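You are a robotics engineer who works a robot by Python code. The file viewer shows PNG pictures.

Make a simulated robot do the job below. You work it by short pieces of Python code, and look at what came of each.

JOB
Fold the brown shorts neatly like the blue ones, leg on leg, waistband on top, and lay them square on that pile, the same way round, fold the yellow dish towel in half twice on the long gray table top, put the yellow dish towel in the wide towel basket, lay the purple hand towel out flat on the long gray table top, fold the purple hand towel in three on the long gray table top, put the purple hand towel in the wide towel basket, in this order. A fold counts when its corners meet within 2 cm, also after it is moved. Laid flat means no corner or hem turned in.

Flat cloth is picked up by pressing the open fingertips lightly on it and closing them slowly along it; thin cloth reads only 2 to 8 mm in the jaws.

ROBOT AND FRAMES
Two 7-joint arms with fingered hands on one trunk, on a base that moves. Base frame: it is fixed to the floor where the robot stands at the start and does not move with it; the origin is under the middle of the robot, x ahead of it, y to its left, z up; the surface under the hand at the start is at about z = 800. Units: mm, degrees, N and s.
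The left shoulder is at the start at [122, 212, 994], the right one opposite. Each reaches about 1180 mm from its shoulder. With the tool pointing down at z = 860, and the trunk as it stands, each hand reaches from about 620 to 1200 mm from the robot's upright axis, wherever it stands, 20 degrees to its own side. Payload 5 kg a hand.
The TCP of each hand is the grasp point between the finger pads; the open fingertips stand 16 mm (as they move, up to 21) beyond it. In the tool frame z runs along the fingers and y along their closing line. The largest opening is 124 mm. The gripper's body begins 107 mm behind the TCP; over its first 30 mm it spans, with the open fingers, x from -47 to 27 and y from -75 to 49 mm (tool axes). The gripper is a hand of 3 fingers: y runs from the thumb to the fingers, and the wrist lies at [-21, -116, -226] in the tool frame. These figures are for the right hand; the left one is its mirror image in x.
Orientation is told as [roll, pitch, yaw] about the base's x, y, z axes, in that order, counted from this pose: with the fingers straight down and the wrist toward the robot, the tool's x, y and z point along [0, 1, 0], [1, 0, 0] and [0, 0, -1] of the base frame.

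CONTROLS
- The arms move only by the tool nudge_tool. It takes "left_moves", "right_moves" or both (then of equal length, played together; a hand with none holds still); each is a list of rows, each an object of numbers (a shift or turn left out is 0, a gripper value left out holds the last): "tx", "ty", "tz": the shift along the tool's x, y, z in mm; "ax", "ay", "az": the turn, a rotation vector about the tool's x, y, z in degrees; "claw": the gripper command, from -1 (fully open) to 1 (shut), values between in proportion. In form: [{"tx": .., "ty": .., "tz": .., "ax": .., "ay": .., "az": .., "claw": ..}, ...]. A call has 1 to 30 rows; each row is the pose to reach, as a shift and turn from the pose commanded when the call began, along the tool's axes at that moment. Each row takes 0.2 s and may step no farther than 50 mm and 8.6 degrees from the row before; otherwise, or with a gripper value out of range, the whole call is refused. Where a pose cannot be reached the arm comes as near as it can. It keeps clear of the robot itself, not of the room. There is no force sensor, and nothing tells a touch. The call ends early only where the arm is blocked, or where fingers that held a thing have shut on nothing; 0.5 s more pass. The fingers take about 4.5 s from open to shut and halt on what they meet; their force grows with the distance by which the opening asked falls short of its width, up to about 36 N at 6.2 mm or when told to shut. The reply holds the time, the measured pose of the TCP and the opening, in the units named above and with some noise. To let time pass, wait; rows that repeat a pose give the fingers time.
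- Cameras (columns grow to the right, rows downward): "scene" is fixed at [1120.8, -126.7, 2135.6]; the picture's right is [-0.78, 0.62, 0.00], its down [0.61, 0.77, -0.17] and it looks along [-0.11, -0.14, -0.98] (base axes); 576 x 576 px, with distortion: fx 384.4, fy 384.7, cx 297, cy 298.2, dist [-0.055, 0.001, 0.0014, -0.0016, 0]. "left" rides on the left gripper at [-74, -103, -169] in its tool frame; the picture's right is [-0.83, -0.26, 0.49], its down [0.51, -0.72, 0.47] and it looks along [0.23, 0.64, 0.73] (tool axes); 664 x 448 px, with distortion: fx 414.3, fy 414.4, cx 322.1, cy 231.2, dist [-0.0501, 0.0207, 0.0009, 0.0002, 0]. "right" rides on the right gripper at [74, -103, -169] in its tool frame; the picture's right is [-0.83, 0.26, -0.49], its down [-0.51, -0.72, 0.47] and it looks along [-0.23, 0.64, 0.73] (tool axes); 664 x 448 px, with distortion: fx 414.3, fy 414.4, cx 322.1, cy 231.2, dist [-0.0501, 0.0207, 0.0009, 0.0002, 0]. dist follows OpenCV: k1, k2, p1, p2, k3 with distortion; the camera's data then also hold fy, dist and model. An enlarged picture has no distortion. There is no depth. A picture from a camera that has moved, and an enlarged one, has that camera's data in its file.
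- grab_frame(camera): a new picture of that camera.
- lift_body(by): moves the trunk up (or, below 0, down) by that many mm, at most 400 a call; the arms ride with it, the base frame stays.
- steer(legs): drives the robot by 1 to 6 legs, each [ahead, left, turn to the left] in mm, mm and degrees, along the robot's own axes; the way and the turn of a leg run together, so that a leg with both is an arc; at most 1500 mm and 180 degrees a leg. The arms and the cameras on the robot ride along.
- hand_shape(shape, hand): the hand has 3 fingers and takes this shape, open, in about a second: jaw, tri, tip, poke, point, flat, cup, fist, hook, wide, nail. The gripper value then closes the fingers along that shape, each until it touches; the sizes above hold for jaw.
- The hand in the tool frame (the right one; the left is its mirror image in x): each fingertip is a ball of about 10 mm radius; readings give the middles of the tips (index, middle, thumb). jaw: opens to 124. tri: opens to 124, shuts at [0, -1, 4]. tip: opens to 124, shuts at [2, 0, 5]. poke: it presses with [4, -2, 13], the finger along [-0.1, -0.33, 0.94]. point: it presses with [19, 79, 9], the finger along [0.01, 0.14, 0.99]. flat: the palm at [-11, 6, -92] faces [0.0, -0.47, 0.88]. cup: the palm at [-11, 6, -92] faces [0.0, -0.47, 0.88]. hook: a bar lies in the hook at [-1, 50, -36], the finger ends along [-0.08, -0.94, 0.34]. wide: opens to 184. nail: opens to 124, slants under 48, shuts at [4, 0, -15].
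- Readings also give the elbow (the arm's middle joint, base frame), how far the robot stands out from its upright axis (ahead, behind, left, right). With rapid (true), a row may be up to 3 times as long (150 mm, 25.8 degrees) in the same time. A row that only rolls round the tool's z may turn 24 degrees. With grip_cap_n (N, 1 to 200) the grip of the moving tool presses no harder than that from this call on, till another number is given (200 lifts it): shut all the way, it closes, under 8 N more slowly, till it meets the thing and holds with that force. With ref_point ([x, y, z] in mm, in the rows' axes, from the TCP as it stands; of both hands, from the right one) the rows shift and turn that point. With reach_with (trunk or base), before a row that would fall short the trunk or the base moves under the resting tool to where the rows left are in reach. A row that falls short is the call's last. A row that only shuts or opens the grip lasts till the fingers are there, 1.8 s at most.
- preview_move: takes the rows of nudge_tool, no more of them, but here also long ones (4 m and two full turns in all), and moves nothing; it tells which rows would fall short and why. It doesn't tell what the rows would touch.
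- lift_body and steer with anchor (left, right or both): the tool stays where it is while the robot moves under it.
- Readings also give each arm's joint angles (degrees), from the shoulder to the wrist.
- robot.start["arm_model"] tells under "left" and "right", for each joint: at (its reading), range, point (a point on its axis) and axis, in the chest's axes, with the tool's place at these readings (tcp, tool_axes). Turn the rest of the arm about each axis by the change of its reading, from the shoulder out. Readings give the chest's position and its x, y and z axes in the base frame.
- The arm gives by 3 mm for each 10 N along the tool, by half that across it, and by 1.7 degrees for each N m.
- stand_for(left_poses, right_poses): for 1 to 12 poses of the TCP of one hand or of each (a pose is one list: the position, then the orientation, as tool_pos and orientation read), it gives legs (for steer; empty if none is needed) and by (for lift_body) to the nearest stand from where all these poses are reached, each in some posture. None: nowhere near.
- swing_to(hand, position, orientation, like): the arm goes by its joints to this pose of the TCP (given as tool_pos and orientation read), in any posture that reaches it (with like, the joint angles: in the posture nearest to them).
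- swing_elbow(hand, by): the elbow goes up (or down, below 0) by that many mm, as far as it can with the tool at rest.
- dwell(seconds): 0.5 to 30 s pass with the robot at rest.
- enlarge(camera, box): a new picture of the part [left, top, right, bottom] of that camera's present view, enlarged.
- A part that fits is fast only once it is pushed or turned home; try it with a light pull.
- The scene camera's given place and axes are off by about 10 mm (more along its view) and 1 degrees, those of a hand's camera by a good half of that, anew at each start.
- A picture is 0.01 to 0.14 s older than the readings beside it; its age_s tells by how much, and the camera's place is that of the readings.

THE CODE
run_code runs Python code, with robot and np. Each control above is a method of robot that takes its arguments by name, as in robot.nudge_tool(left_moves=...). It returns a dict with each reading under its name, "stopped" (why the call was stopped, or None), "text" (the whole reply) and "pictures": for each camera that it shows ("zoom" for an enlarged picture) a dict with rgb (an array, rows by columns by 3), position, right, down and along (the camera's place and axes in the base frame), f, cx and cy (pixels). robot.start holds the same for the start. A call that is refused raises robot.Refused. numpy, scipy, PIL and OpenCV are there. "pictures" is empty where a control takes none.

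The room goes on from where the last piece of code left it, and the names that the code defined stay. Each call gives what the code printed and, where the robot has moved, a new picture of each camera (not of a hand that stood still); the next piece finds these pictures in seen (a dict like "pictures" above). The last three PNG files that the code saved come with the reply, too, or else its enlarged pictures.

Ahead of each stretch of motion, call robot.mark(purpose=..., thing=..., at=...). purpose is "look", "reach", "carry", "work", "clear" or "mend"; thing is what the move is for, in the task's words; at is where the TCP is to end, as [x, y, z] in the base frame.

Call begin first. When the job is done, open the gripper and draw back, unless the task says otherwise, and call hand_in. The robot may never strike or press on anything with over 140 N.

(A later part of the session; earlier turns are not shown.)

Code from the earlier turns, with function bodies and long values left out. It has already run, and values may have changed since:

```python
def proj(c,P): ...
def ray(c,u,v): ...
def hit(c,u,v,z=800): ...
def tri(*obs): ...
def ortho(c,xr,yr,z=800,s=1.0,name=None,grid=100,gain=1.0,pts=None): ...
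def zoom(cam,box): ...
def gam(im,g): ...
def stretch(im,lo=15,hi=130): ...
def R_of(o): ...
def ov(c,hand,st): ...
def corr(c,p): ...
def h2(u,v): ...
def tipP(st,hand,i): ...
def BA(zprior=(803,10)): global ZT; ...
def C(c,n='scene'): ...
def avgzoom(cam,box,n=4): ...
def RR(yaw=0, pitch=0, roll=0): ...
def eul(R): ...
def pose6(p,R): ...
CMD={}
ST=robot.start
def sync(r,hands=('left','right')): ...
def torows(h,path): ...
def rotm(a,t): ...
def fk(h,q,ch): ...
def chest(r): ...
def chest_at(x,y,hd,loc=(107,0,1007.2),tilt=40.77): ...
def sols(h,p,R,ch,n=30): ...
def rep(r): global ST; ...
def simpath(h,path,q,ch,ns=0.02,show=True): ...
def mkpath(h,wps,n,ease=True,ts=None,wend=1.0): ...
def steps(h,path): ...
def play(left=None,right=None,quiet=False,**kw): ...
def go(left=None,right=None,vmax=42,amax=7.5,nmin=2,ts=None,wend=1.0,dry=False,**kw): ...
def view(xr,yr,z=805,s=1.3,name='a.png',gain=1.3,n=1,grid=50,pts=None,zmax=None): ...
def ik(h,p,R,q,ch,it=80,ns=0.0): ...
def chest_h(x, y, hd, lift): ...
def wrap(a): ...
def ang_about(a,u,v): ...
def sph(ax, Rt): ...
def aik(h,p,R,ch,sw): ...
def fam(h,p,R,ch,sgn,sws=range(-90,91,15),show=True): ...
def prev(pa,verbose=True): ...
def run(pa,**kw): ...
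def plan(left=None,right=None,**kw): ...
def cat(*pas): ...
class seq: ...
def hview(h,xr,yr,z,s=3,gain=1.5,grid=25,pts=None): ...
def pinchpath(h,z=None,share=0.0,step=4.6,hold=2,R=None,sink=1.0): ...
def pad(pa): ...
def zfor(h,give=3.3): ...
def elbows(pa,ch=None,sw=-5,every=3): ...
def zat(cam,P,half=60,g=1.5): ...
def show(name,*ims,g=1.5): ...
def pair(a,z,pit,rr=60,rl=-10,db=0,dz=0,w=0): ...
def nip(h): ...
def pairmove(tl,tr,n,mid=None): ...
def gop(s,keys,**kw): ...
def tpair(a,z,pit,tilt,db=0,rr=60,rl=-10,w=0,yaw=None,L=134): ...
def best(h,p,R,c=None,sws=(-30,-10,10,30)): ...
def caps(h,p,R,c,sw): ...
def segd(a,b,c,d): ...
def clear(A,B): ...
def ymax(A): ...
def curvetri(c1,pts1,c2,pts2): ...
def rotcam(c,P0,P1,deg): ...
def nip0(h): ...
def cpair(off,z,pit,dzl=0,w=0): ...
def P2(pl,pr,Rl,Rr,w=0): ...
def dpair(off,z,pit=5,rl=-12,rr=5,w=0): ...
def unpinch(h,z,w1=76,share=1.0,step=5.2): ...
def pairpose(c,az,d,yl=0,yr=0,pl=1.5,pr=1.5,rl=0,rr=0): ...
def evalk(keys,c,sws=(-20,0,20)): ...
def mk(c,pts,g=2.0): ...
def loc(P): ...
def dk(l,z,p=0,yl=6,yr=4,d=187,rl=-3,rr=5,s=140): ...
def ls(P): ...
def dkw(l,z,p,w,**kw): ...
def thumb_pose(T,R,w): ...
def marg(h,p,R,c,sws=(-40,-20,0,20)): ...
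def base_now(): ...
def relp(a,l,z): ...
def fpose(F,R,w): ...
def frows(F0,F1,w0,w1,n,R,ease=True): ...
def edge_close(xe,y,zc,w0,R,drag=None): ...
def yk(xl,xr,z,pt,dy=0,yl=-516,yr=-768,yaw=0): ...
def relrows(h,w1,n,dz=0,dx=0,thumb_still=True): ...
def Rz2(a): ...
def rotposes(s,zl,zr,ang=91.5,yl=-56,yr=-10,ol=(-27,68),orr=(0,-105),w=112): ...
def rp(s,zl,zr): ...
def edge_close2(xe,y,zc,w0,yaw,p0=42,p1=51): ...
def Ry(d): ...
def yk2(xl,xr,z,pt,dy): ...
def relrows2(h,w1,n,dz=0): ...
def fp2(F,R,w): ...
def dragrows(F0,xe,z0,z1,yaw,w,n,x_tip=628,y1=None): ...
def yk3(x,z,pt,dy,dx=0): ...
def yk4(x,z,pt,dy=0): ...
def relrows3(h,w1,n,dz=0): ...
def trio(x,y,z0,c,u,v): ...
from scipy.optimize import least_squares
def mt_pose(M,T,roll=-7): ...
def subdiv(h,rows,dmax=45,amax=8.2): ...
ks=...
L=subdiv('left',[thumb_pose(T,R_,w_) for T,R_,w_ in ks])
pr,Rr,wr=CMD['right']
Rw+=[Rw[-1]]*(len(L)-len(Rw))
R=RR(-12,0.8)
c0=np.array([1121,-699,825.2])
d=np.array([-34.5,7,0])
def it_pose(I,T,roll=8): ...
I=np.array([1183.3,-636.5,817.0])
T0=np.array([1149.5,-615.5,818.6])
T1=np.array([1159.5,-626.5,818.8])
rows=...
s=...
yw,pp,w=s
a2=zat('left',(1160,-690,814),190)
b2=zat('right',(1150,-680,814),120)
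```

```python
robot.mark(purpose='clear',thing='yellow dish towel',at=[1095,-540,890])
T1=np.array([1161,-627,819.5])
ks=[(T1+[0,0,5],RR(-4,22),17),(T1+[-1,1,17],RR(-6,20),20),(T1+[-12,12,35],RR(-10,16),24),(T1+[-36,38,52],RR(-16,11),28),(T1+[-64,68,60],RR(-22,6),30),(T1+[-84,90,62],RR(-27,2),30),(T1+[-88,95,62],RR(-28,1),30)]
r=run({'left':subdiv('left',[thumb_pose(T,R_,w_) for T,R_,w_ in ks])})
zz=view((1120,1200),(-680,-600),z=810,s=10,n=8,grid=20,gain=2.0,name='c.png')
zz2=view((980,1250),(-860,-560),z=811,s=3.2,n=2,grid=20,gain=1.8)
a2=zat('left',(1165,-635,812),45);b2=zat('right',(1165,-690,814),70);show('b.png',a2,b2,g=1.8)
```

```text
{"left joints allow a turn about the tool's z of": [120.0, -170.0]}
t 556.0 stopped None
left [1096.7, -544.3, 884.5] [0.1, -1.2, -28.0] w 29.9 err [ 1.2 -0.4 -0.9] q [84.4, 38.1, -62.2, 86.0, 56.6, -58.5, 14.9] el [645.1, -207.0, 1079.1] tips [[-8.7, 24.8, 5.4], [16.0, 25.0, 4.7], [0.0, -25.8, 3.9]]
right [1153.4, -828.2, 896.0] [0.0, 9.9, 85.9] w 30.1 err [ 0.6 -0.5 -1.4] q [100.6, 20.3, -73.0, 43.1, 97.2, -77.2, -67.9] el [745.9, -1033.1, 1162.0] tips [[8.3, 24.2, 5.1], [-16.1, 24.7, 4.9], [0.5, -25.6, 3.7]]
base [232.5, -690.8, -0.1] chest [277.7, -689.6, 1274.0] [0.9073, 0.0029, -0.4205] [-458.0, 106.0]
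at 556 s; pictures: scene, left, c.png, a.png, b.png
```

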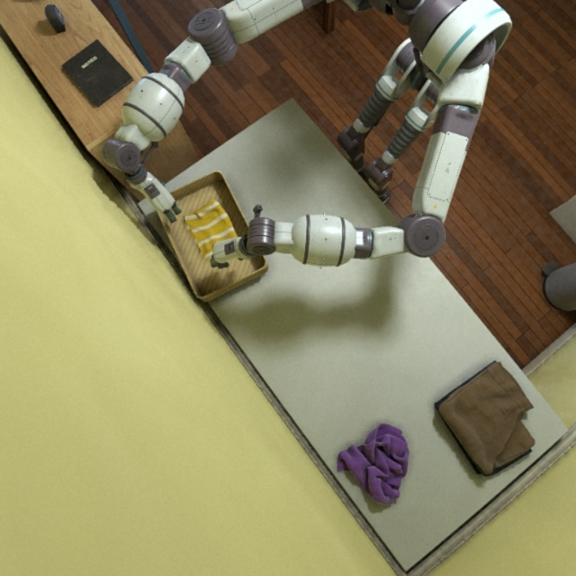

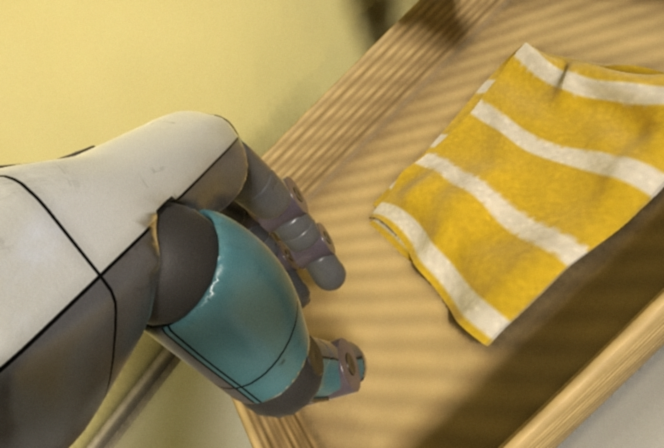

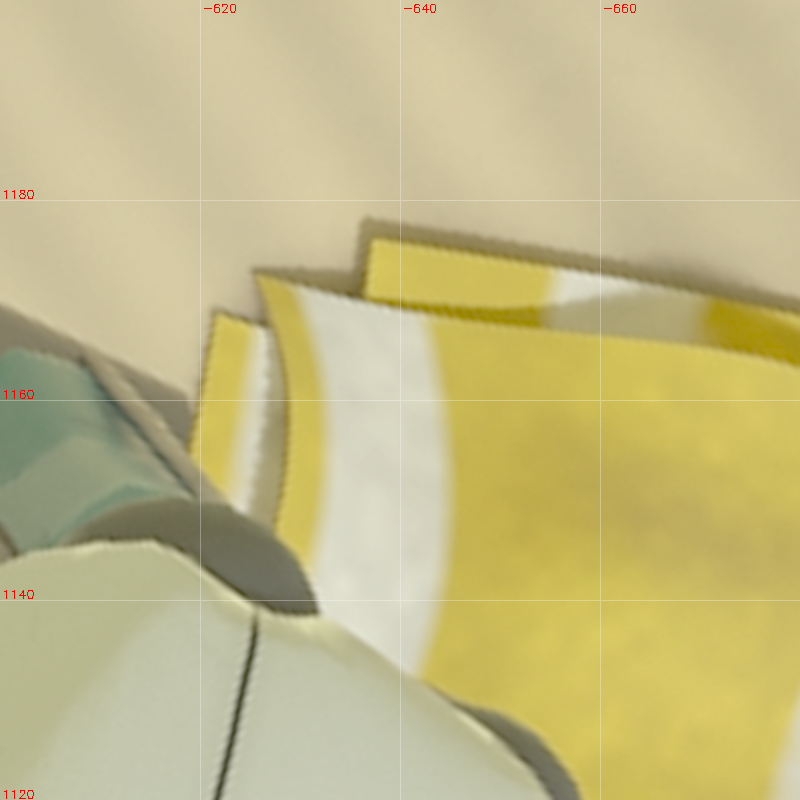

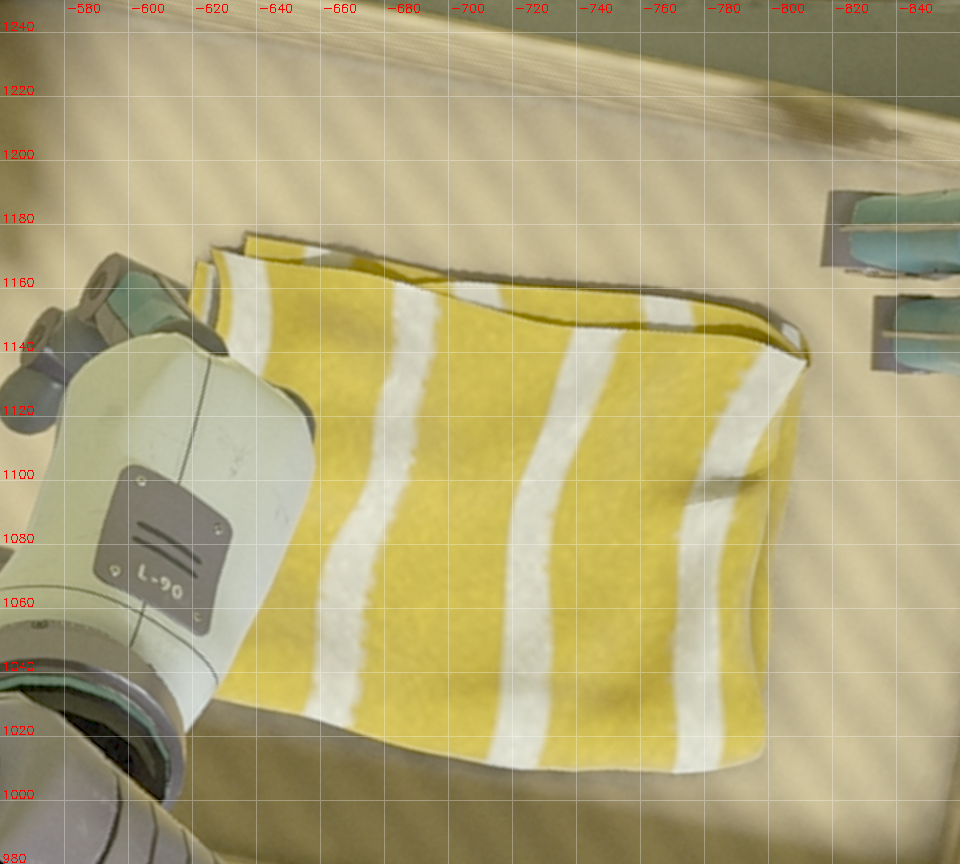

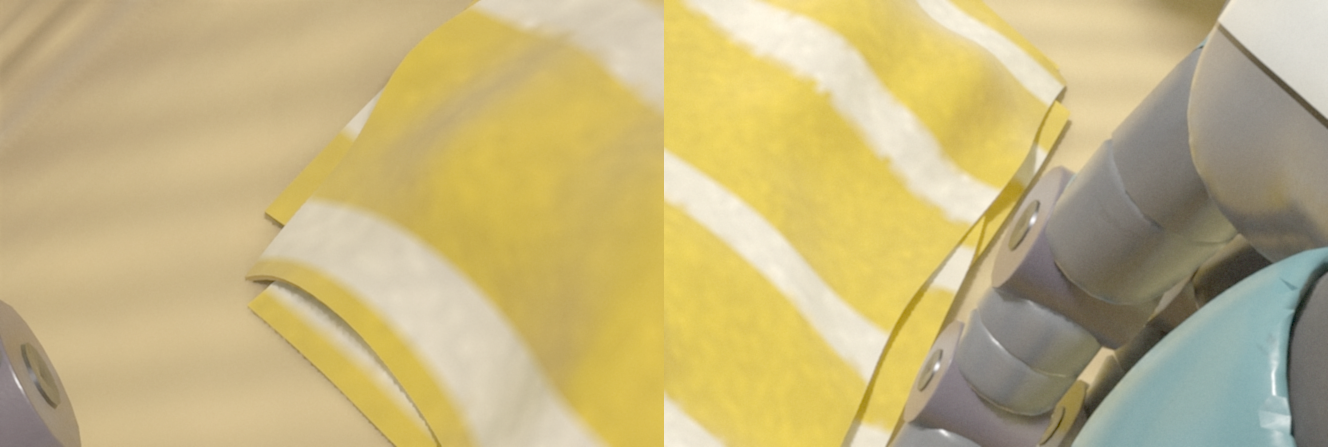

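```python
b2=zat('right',(1165,-655,814),30);a2=zat('left',(1140,-620,815),45);show('b.png',a2,b2,g=2.2)
zz=view((1145,1185),(-720,-620),z=812,s=10,n=10,grid=20,gain=1.7,name='c.png')
```

```text
at 556 s; pictures: b.png, c.png
```

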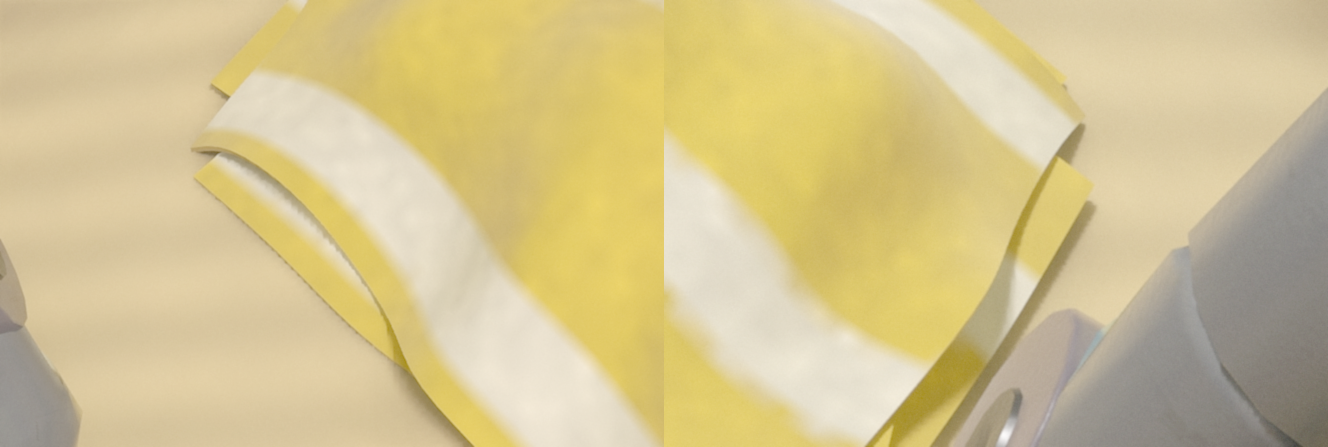

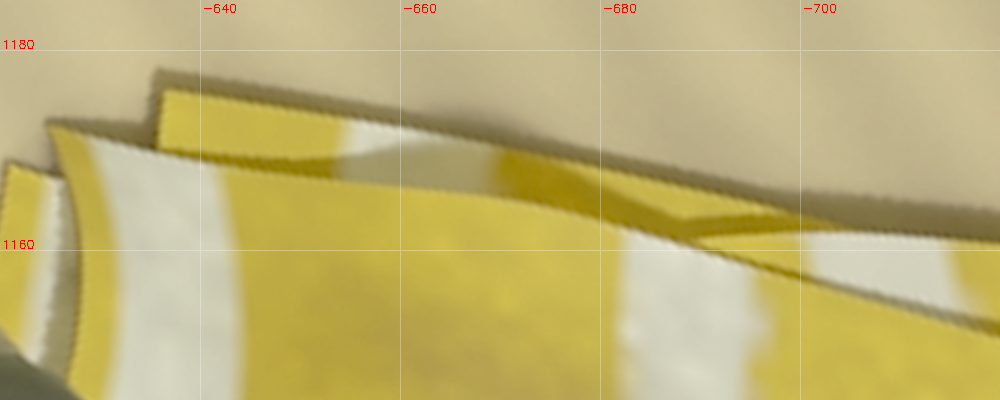

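```python
robot.mark(purpose='mend',thing='yellow dish towel',at=[1110,-630,826])
T=np.array([1048,-614.5,820.6])
def th(w): return np.degrees(np.arcsin((2.0+0.008*w)/(w+21)))
rows=[thumb_pose(T+[18,50,62],RR(-24,3),26),thumb_pose(T+[8,25,48],RR(-19,3),22),thumb_pose(T+[2,6,28],RR(-15,3),19),thumb_pose(T+[0,0,11],RR(-14,th(18)),18),thumb_pose(T+[0,0,3],RR(-14,th(18)),18),thumb_pose(T,RR(-14,th(20)),20)]
for w in np.arange(25,106,5.3): rows.append(thumb_pose(T,RR(-14,th(w)),w))
rows+=[thumb_pose(T+[0,0,1],RR(-14,2),w+4),thumb_pose(T+[0,0,7],RR(-14,3),w+6),thumb_pose(T+[-1,3,24],RR(-14,3),w+6),thumb_pose(T+[-6,22,52],RR(-17,3),w+6),thumb_pose(T+[-22,55,74],RR(-21,3),w+6),thumb_pose(T+[-36,84,82],RR(-24,3),w+6)]
rows=subdiv('left',rows);print(len(rows))
r=run({'left':rows})
zz=view((1130,1210),(-720,-600),z=811,s=8,n=8,grid=20,gain=1.8,name='c.png')
zz2=view((980,1250),(-860,-560),z=811,s=3.2,n=2,grid=20,gain=1.8)
a2=zat('left',(1170,-635,812),45);b2=zat('right',(1165,-690,814),70);show('b.png',a2,b2,g=1.8)
```

```text
28
{"left joints allow a turn about the tool's z of": [180.0, -150.0]}
t 562.2 stopped None
left [1073.2, -558.8, 908.4] [-0.1, -3.0, -24.0] w 109.2 err [ 1.4 -1.7 -1.1] q [84.0, 39.9, -61.7, 93.5, 51.1, -61.1, 25.0] el [635.9, -194.0, 1080.2] tips [[-9.2, 65.4, 5.9], [14.7, 65.2, 5.0], [0.0, -66.0, 2.9]]
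right [1153.6, -828.5, 895.5] [0.1, 9.9, 85.9] w 30.1 err [ 0.8 -0.8 -1.9] q [100.7, 20.3, -73.0, 43.3, 97.2, -77.2, -67.7] el [746.0, -1033.8, 1161.8] tips [[8.3, 24.2, 5.1], [-16.1, 24.7, 4.9], [0.5, -25.6, 3.7]]
base [232.6, -690.8, -0.1] chest [278.2, -690.2, 1273.1] [0.9064, 0.0029, -0.4223] [-458.0, 106.0]
at 562 s; pictures: scene, left, c.png, a.png, b.png
```

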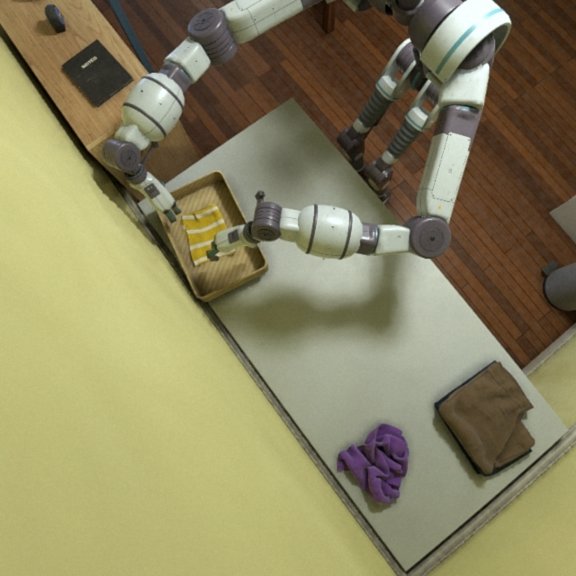

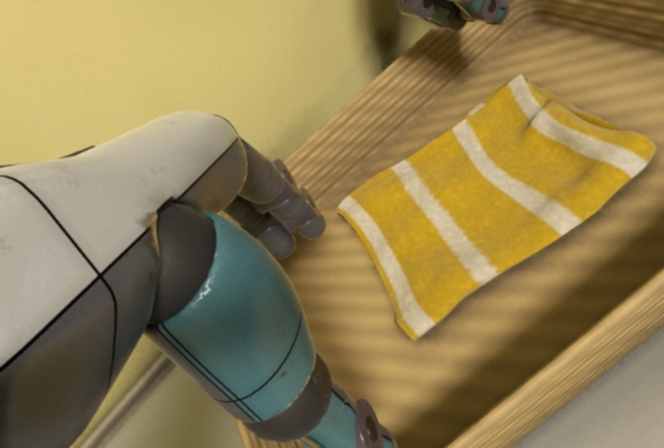

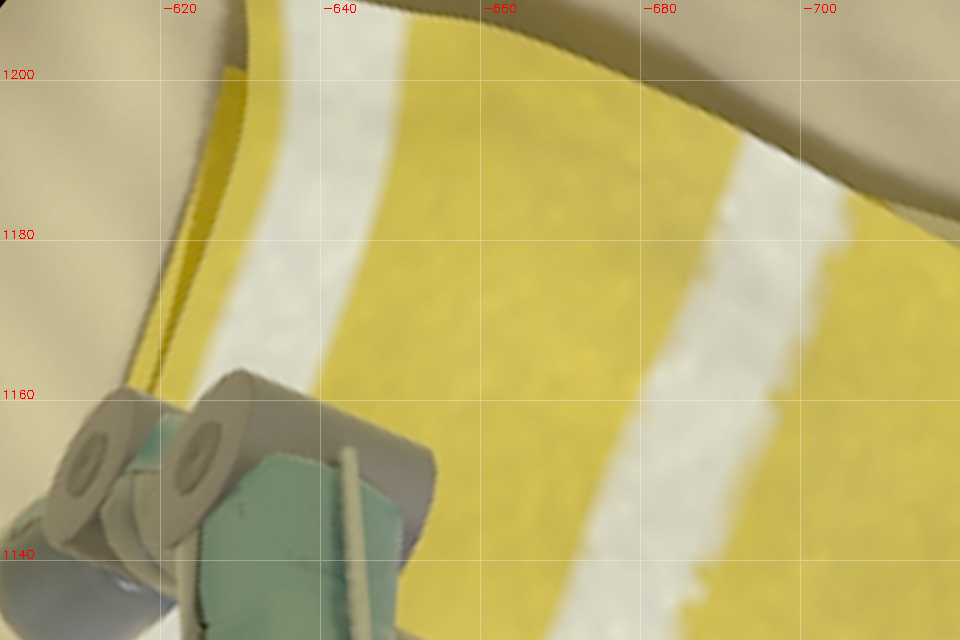

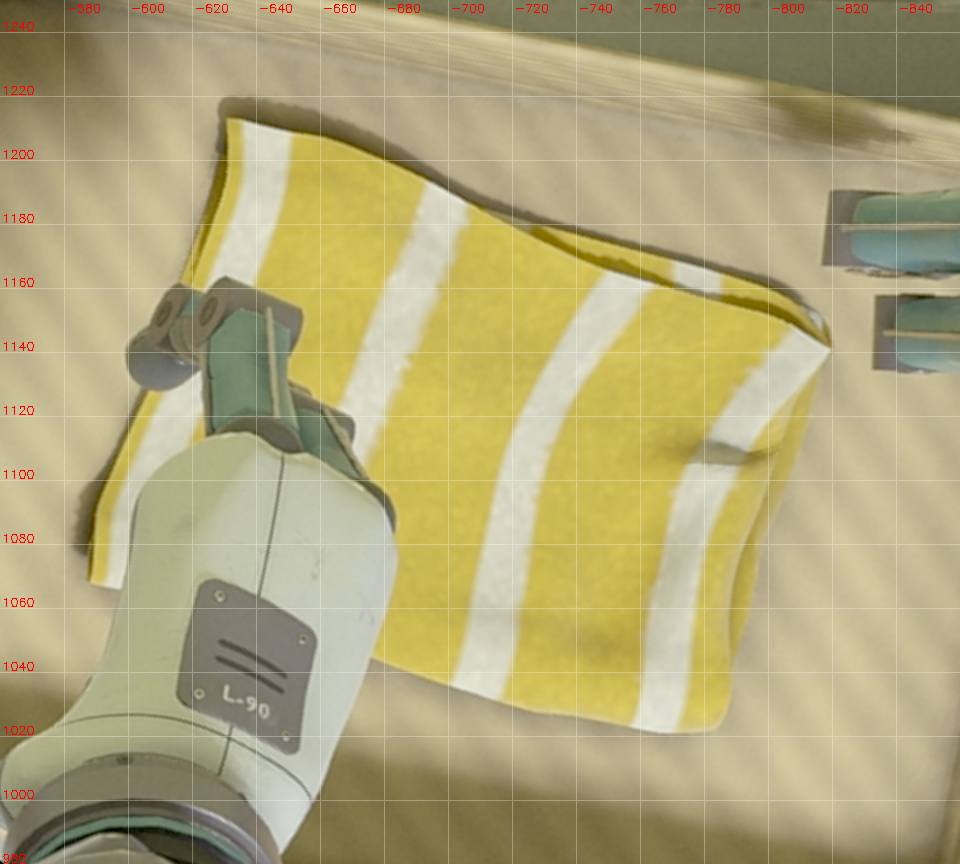

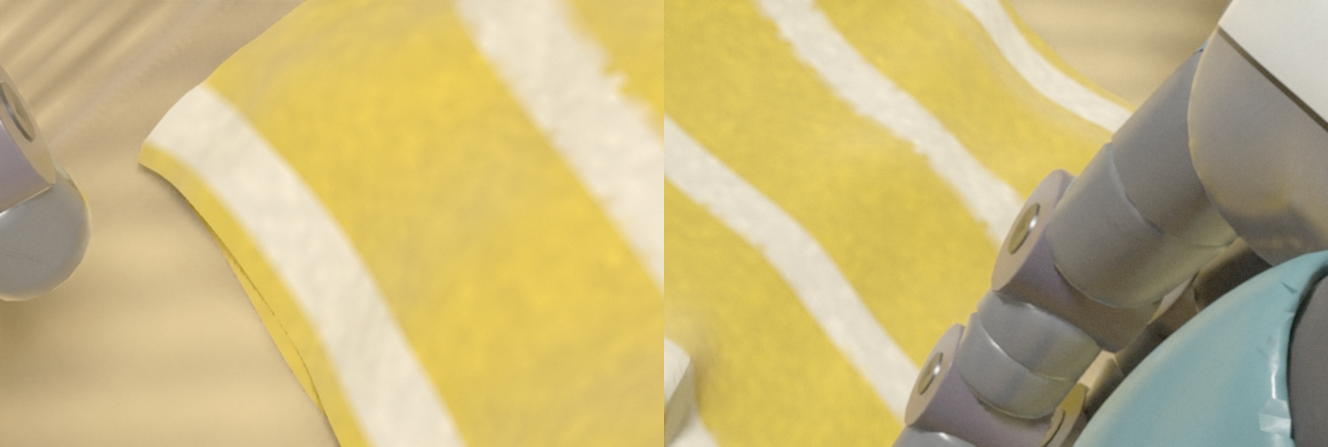

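```python
zz=view((1160,1235),(-740,-610),z=811,s=8,n=10,grid=20,gain=1.6,name='c.png')
a3=zat('left',(1195,-670,815),70);b3=zat('right',(1185,-700,814),100);show('b.png',a3,b3,g=1.7)
print(trio(1213,-631,811,a2,138,163),trio(1209.5,-651,811,a2,203,83))
```

```text
(array([1212.06, -626.16,  817.88]), [2.1, 2.1]) (array([1208.44, -644.43,  822.14]), [2.0, 2.0])
at 562 s; pictures: c.png, b.png
```

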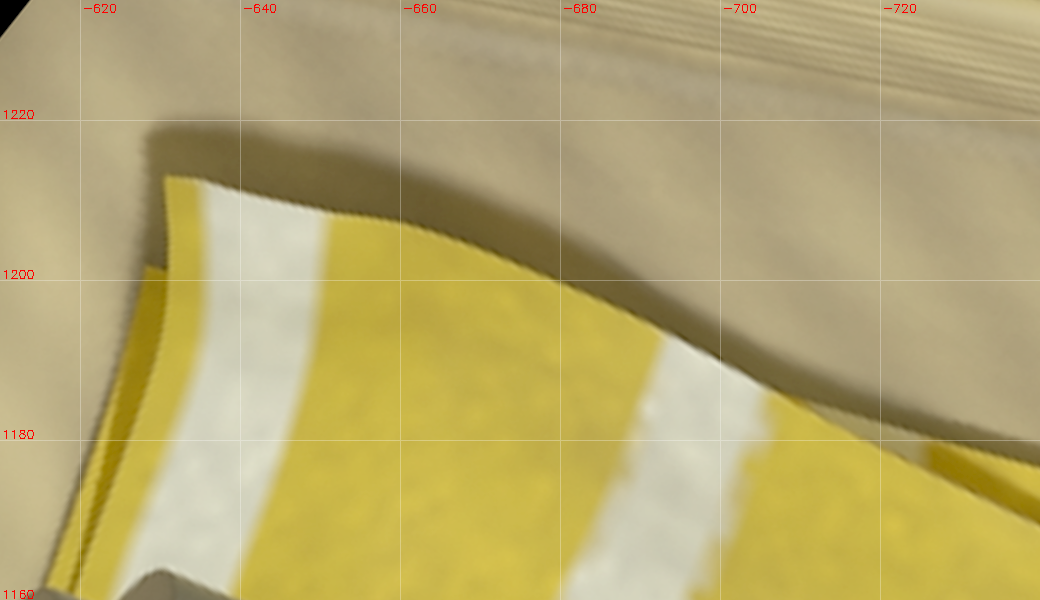

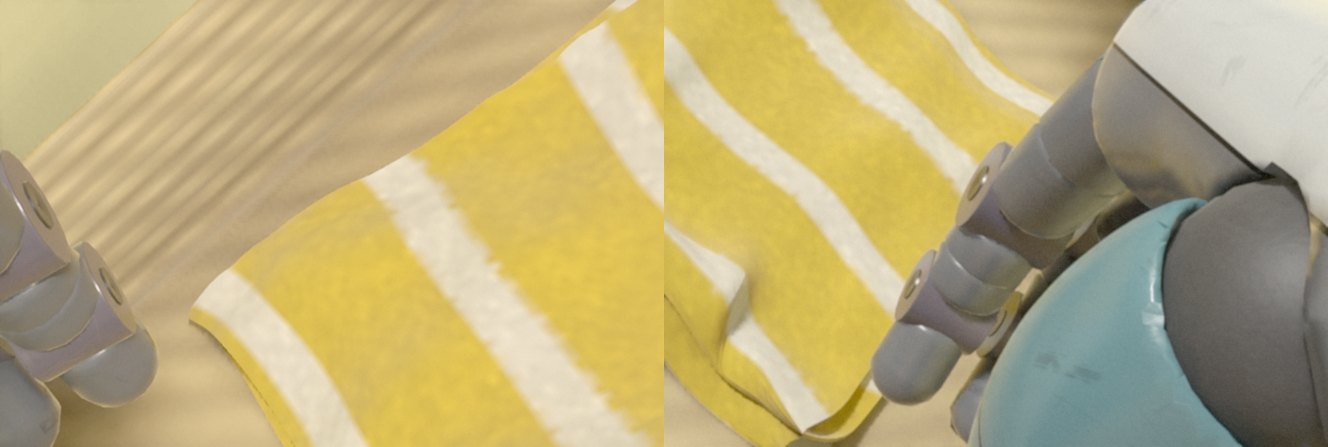

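```python
robot.mark(purpose='mend',thing='yellow dish towel',at=[1186,-680,828])
R=RR(78,-10);w=30
F=np.array([1187,-652,817.5])
Rk=[fpose((1160,-785,884),RR(85,-10),w),fpose((1170,-745,876),RR(83,-10),w),fpose((1179,-705,862),RR(81,-10),w),fpose((1184,-675,846),RR(79,-10),w),fpose(F+[-1,-8,14],R,w),fpose(F+[0,-3,4],R,w),fpose(F,R,w+1),fpose(F+[1,3,0],R,w+2),fpose(F+[1,3,6],R,w+3),fpose(F+[0,-2,24],R,w+3),fpose(F+[-6,-25,52],RR(80,-9),w+3),fpose(F+[-16,-62,74],RR(82,-8),w+3),fpose(F+[-26,-96,86],RR(84,-7),w+3),fpose(F+[-30,-108,88],RR(84,-7),w+3)]
pl,Rl,wl=CMD['left'];n=len(Rk)
L=[]
for i in range(1,n+1):
    u=min(1,i/8);s=u*u*(3-2*u)*0.6+0.4*u
    L.append((pl+np.array([-110,140,70])*s,RR(-24+14*s,3+14*s),wl-30*i/n))
r=run({'left':L,'right':Rk})
zz=view((1160,1235),(-740,-610),z=811,s=8,n=10,grid=20,gain=1.6,name='c.png')
zz2=view((980,1250),(-860,-560),z=811,s=3.2,n=2,grid=20,gain=1.6)
b3=zat('right',(1195,-660,814),60);show('b.png',b3,g=1.7)
```

```text
14 rows: right hand would fall short: row 8 (row 8: the arm is stretched; short by 4.0 mm and 0.0 degrees; another posture of the arm reaches the last pose; with reach_with the robot looks for a place from which the rows are in reach)
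Traceback (most recent call last):
  File "code219", line 10, in <module>
    r=run({'left':L,'right':Rk})
  File "code23", line 9, in run
    if not prev(pa,False): raise RuntimeError('preview failed')
                           ^^^^^^^^^^^^^^^^^^^^^^^^^^^^^^^^^^^^
RuntimeError: preview failed
at 562 s; pictures: scene
```

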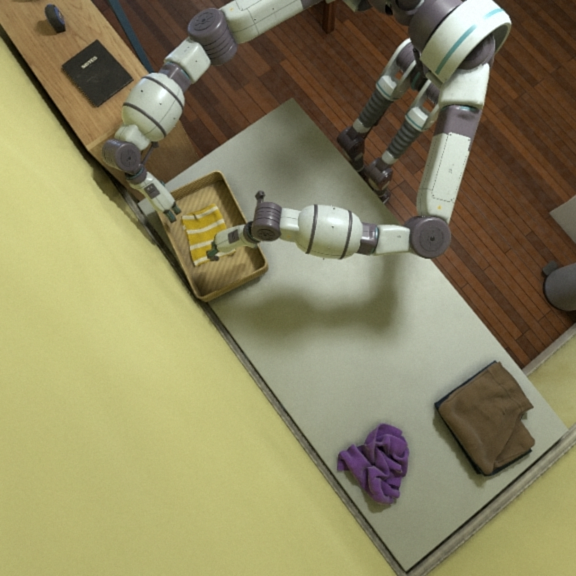

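```python
R=RR(66,-9);w=30
F=np.array([1186,-654,817.5])
Rk=[fpose((1160,-785,884),RR(82,-10),w),fpose((1170,-745,876),RR(77,-10),w),fpose((1179,-705,862),RR(72,-10),w),fpose((1183,-677,846),RR(68,-9),w),fpose(F+[-1,-8,14],R,w),fpose(F+[0,-3,4],R,w),fpose(F,R,w+1),fpose(F+[1,2,0],R,w+2),fpose(F+[1,2,6],R,w+3),fpose(F+[0,-2,24],R,w+3),fpose(F+[-6,-25,52],RR(68,-8),w+3),fpose(F+[-16,-62,74],RR(70,-6),w+3),fpose(F+[-26,-96,86],RR(72,-4),w+3),fpose(F+[-30,-108,88],RR(72,-3),w+3)]
r=run({'left':L,'right':Rk})
zz=view((1160,1235),(-740,-610),z=811,s=8,n=10,grid=20,gain=1.6,name='c.png')
zz2=view((980,1250),(-860,-560),z=811,s=3.2,n=2,grid=20,gain=1.6)
b3=zat('right',(1195,-660,814),60);show('b.png',b3,g=1.7)
```

```text
{"left joints allow a turn about the tool's z of": [210.0, -120.0], "right joints allow a turn about the tool's z of": [180.0, -30.0]}
t 565.7 stopped None
left [962.6, -417.5, 978.1] [-0.1, -16.8, -10.2] w 79.1 err [ 0.8 -0.4 -1.4] q [71.4, 64.5, -52.1, 120.3, 36.3, -55.7, 48.5] el [476.9, -56.9, 1121.9] tips [[-8.0, 50.8, 5.4], [14.8, 50.6, 4.8], [-0.1, -51.3, 2.9]]
right [1148.3, -786.7, 910.7] [-0.2, 3.0, 72.2] w 32.8 err [ 0.4  0.2 -1. ] q [98.4, 24.8, -71.3, 55.2, 96.2, -66.9, -49.3] el [729.9, -1070.1, 1148.1] tips [[9.1, 26.4, 5.3], [-16.3, 24.8, 4.3], [-1.2, -27.7, 4.4]]
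base [232.6, -690.7, -0.1] chest [277.9, -689.4, 1273.5] [0.9069, 0.0029, -0.4213] [-458.0, 106.0]
at 566 s; pictures: scene, right, left, c.png, a.png, b.png
```

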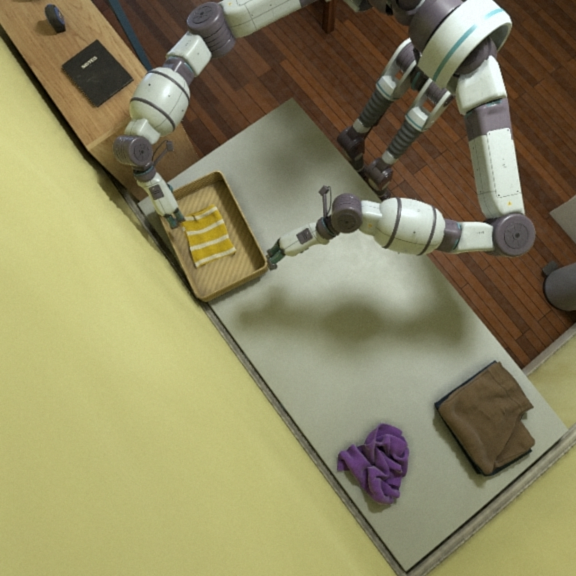

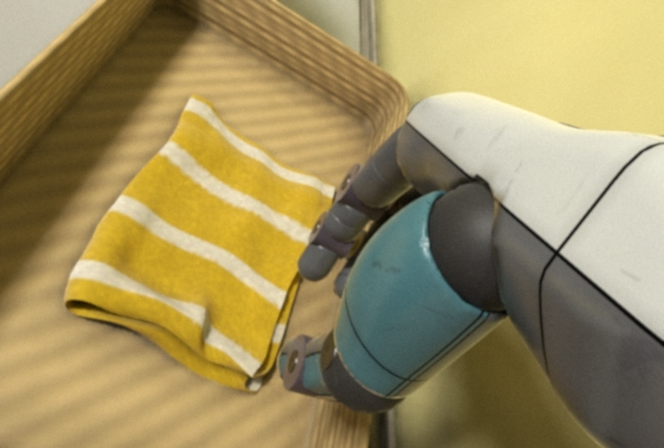

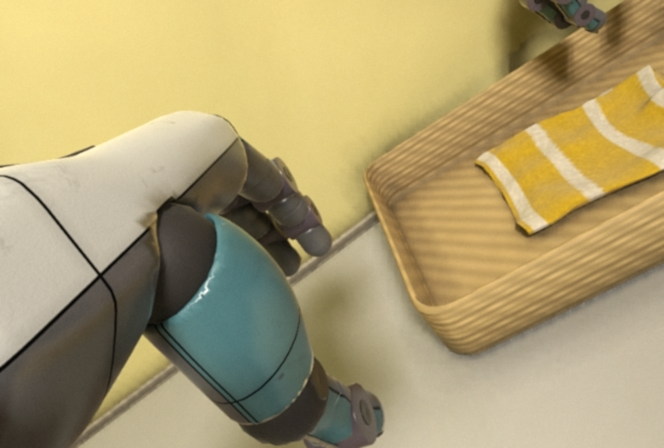

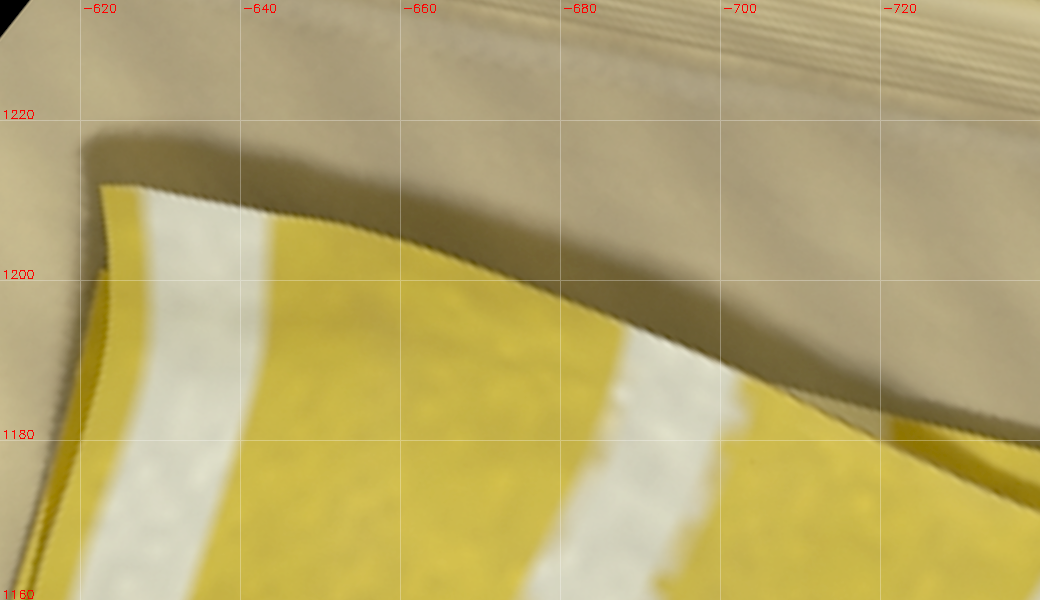

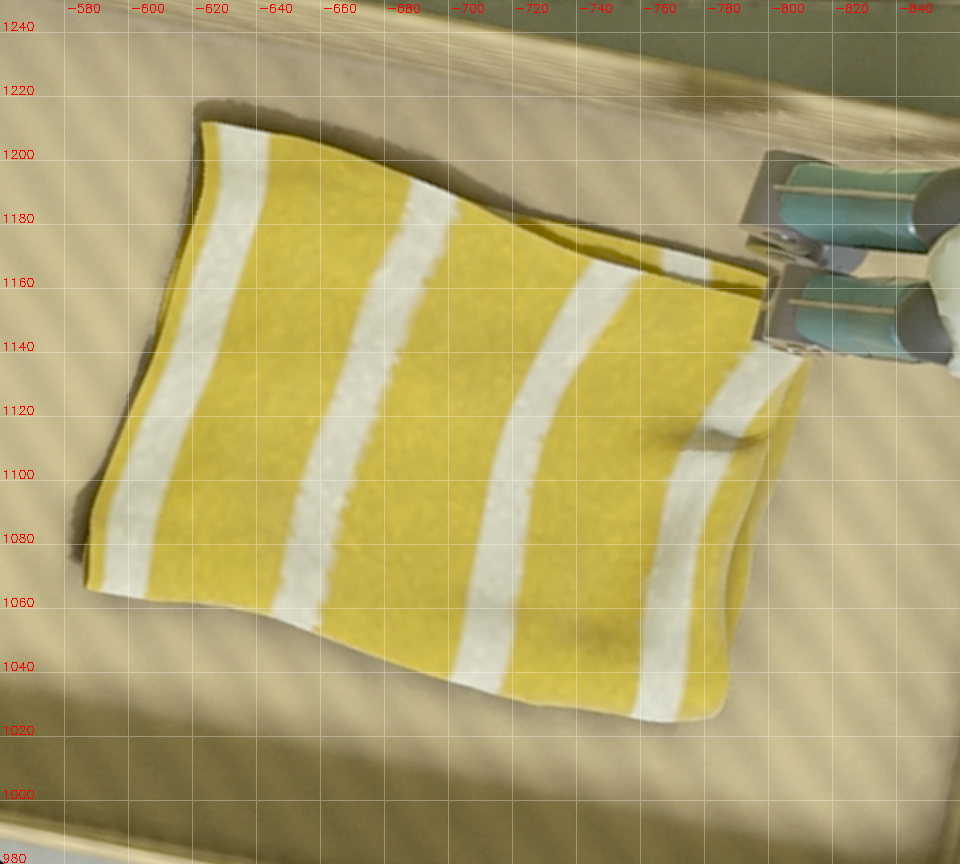

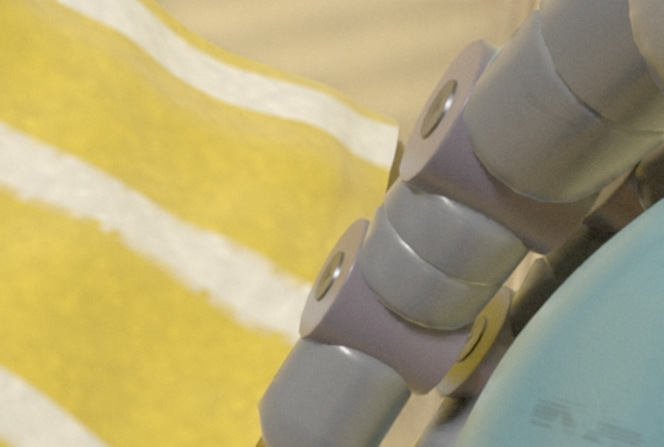

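```python
robot.mark(purpose='mend',thing='yellow dish towel',at=[1035,-705,826])
w=33;R=RR(66,-8)
F=np.array([1076,-676,816.8]);d=np.array([-36,3,0.])
Rk=[fpose((1140,-745,893),RR(70,-5),w),fpose((1112,-715,868),RR(68,-7),w),fpose((1088,-688,845),R,w),fpose(F+[2,-2,12],R,w),fpose(F+[0,0,3],R,w),fpose(F,R,w+1)]
Rk+=[fpose(F+d*u,RR(66+5*u,-8),w+2) for u in (0.08,0.27,0.52,0.77,0.94,1.0)]
Rk+=[fpose(F+d+[0,0,6],RR(71,-8),w+3),fpose(F+d+[12,3,26],RR(70,-8),w+3),fpose(F+d+[46,4,46],RR(68,-8),w+3),fpose(F+d+[85,2,52],RR(66,-8),w+3),fpose(F+d+[112,-8,52],RR(64,-8),w+3),fpose(F+d+[120,-12,52],RR(64,-8),w+3)]
r=run({'right':subdiv('right',Rk)})
zz=view((1120,1200),(-720,-590),z=811,s=7.5,n=6,grid=20,gain=1.6,name='c.png')
zz2=view((980,1250),(-860,-560),z=811,s=3.2,n=2,grid=20,gain=1.6)
b3=zat('right',(1165,-640,814),60);show('b.png',b3,g=1.7)
```

```text
{"right joints allow a turn about the tool's z of": [150.0, -30.0]}
t 569.8 stopped None
left [962.4, -417.8, 978.2] [0.0, -16.8, -10.2] w 79.1 err [ 0.6 -0.7 -1.3] q [71.5, 64.5, -52.1, 120.4, 36.3, -55.8, 48.5] el [477.0, -57.0, 1121.1] tips [[-8.0, 50.8, 5.4], [14.8, 50.6, 4.8], [-0.1, -51.3, 2.9]]
right [1148.2, -709.0, 876.5] [0.5, 7.8, 64.2] w 36.1 err [ 0.1  0.3 -1. ] q [99.0, 17.7, -76.3, 53.0, 89.0, -63.1, -34.4] el [748.0, -1012.1, 1144.0] tips [[8.4, 28.3, 4.9], [-16.5, 26.9, 5.0], [-0.2, -27.9, 4.1]]
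base [232.5, -690.8, -0.1] chest [278.1, -689.5, 1272.8] [0.9064, 0.0029, -0.4223] [-458.0, 106.0]
at 570 s; pictures: scene, right, c.png, a.png, b.png
```

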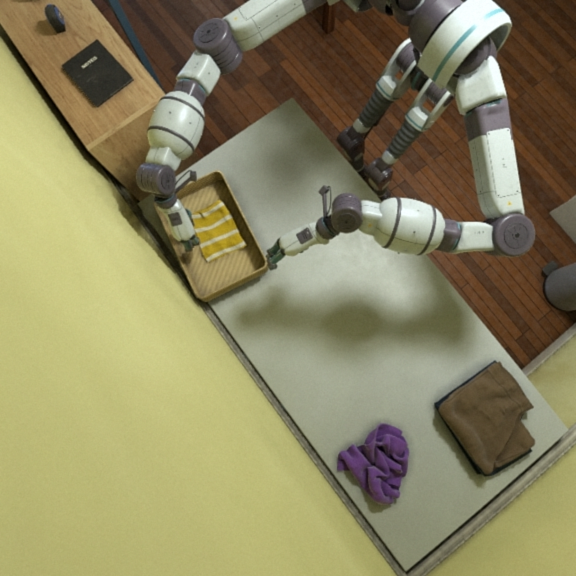

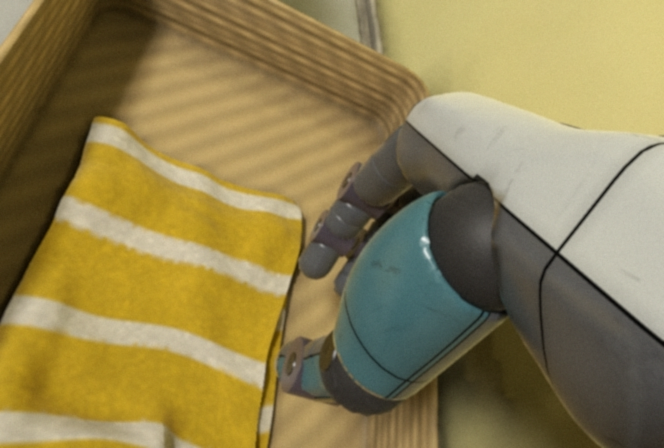

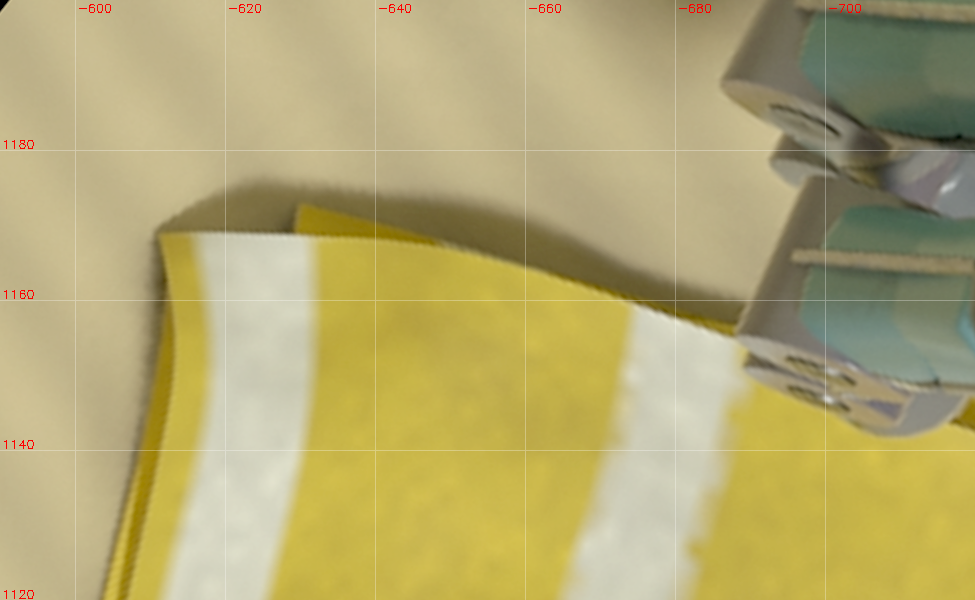

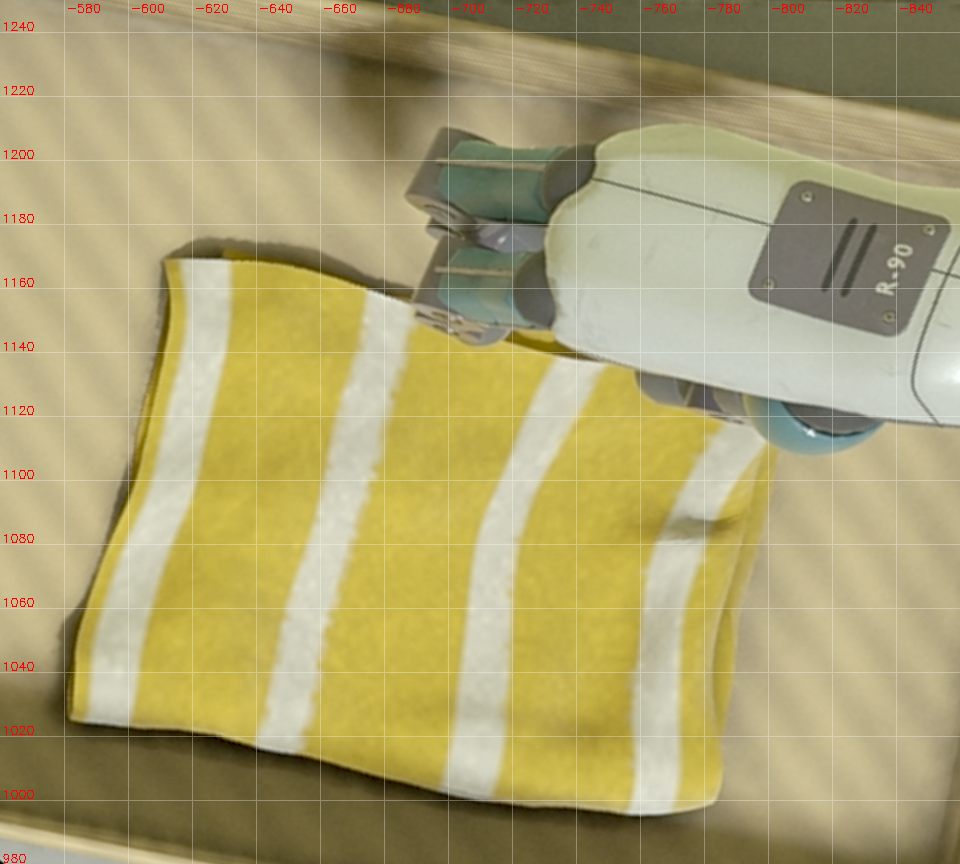

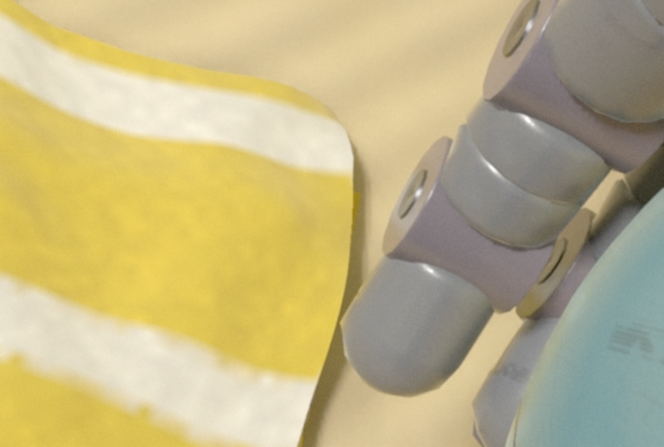

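```python
print(trio(1168.5,-631.5,811,b3,354,174),trio(1159.5,-674.5,811,b3,316,378),trio(1173,-630,811,b3,361,195))
print([tipP(ST,'right',i).round(1) for i in range(3)])
for i in range(3):
    P=tipP(ST,'right',i);uv=proj(zz2,P);print(hit(zz2,uv[0],uv[1],811).round(1))
```

```text
(array([1168.56, -629.51,  816.55]), [0.3, 0.3]) (array([1159.23, -672.09,  816.59]), [0.1, 0.1]) (array([1173.2 , -630.58,  809.71]), [0.2, 0.2])
[array([1152.5, -680.7,  867.9]), array([1174.3, -692.8,  867.8]), array([1136.1, -734.5,  876.2])]
[1153.8 -705.8  811. ]
[1176.6 -718.4  811. ]
[1136.8 -766.2  811. ]
at 570 s; pictures: none, as the robot has not moved
```

```python
def ipose(I,R,w): return (np.array(I,float)-R@np.array([8.5,w/2+10,5.0]),R,w)
robot.mark(purpose='mend',thing='yellow dish towel',at=[1160,-655,828])
w=36;R=RR(55,-9,-7)
ks=[((1163,-660,864),RR(60,-8,-3)),((1176,-636,852),RR(57,-9,-6)),((1183,-621,838),R),((1184,-617,825),R),((1183.5,-617,818.6),R),((1180,-618.5,818.3),R),((1175,-621,818.5),R),((1170,-623.5,818.8),R),((1165,-626,819.3),R),((1163,-627,820),R),((1163,-628,826),R),((1165,-640,845),R),((1162,-665,866),RR(58,-8,-4)),((1155,-690,878),RR(62,-7,-1)),((1152,-700,881),RR(64,-6,0))]
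r=run({'right':subdiv('right',[ipose(I,R_,w) for I,R_ in ks])})
zz=view((1110,1190),(-720,-590),z=811,s=7.5,n=6,grid=20,gain=1.6,name='c.png')
b3=zat('right',(1160,-635,814),60);show('b.png',b3,g=1.7)
```

```text
{"right joints allow a turn about the tool's z of": [160.0, -30.0]}
t 573.3 stopped None
left [962.5, -417.4, 978.1] [-0.1, -16.8, -10.2] w 79.1 err [ 0.7 -0.3 -1.4] q [71.3, 64.5, -52.2, 120.3, 36.2, -55.7, 48.6] el [477.2, -56.8, 1121.9] tips [[-8.0, 50.8, 5.4], [14.8, 50.6, 4.8], [-0.1, -51.3, 2.9]]
right [1148.6, -728.1, 888.1] [-0.2, 5.8, 63.9] w 36.1 err [ 0.9  0.2 -0.8] q [98.4, 20.8, -75.0, 56.2, 89.3, -62.1, -34.7] el [741.2, -1036.8, 1145.0] tips [[8.4, 28.3, 4.9], [-16.5, 26.9, 5.0], [-0.2, -27.9, 4.1]]
base [232.5, -690.7, -0.1] chest [277.8, -689.5, 1274.4] [0.9073, 0.003, -0.4204] [-458.0, 106.0]
at 573 s; pictures: scene, right, c.png, b.png
```

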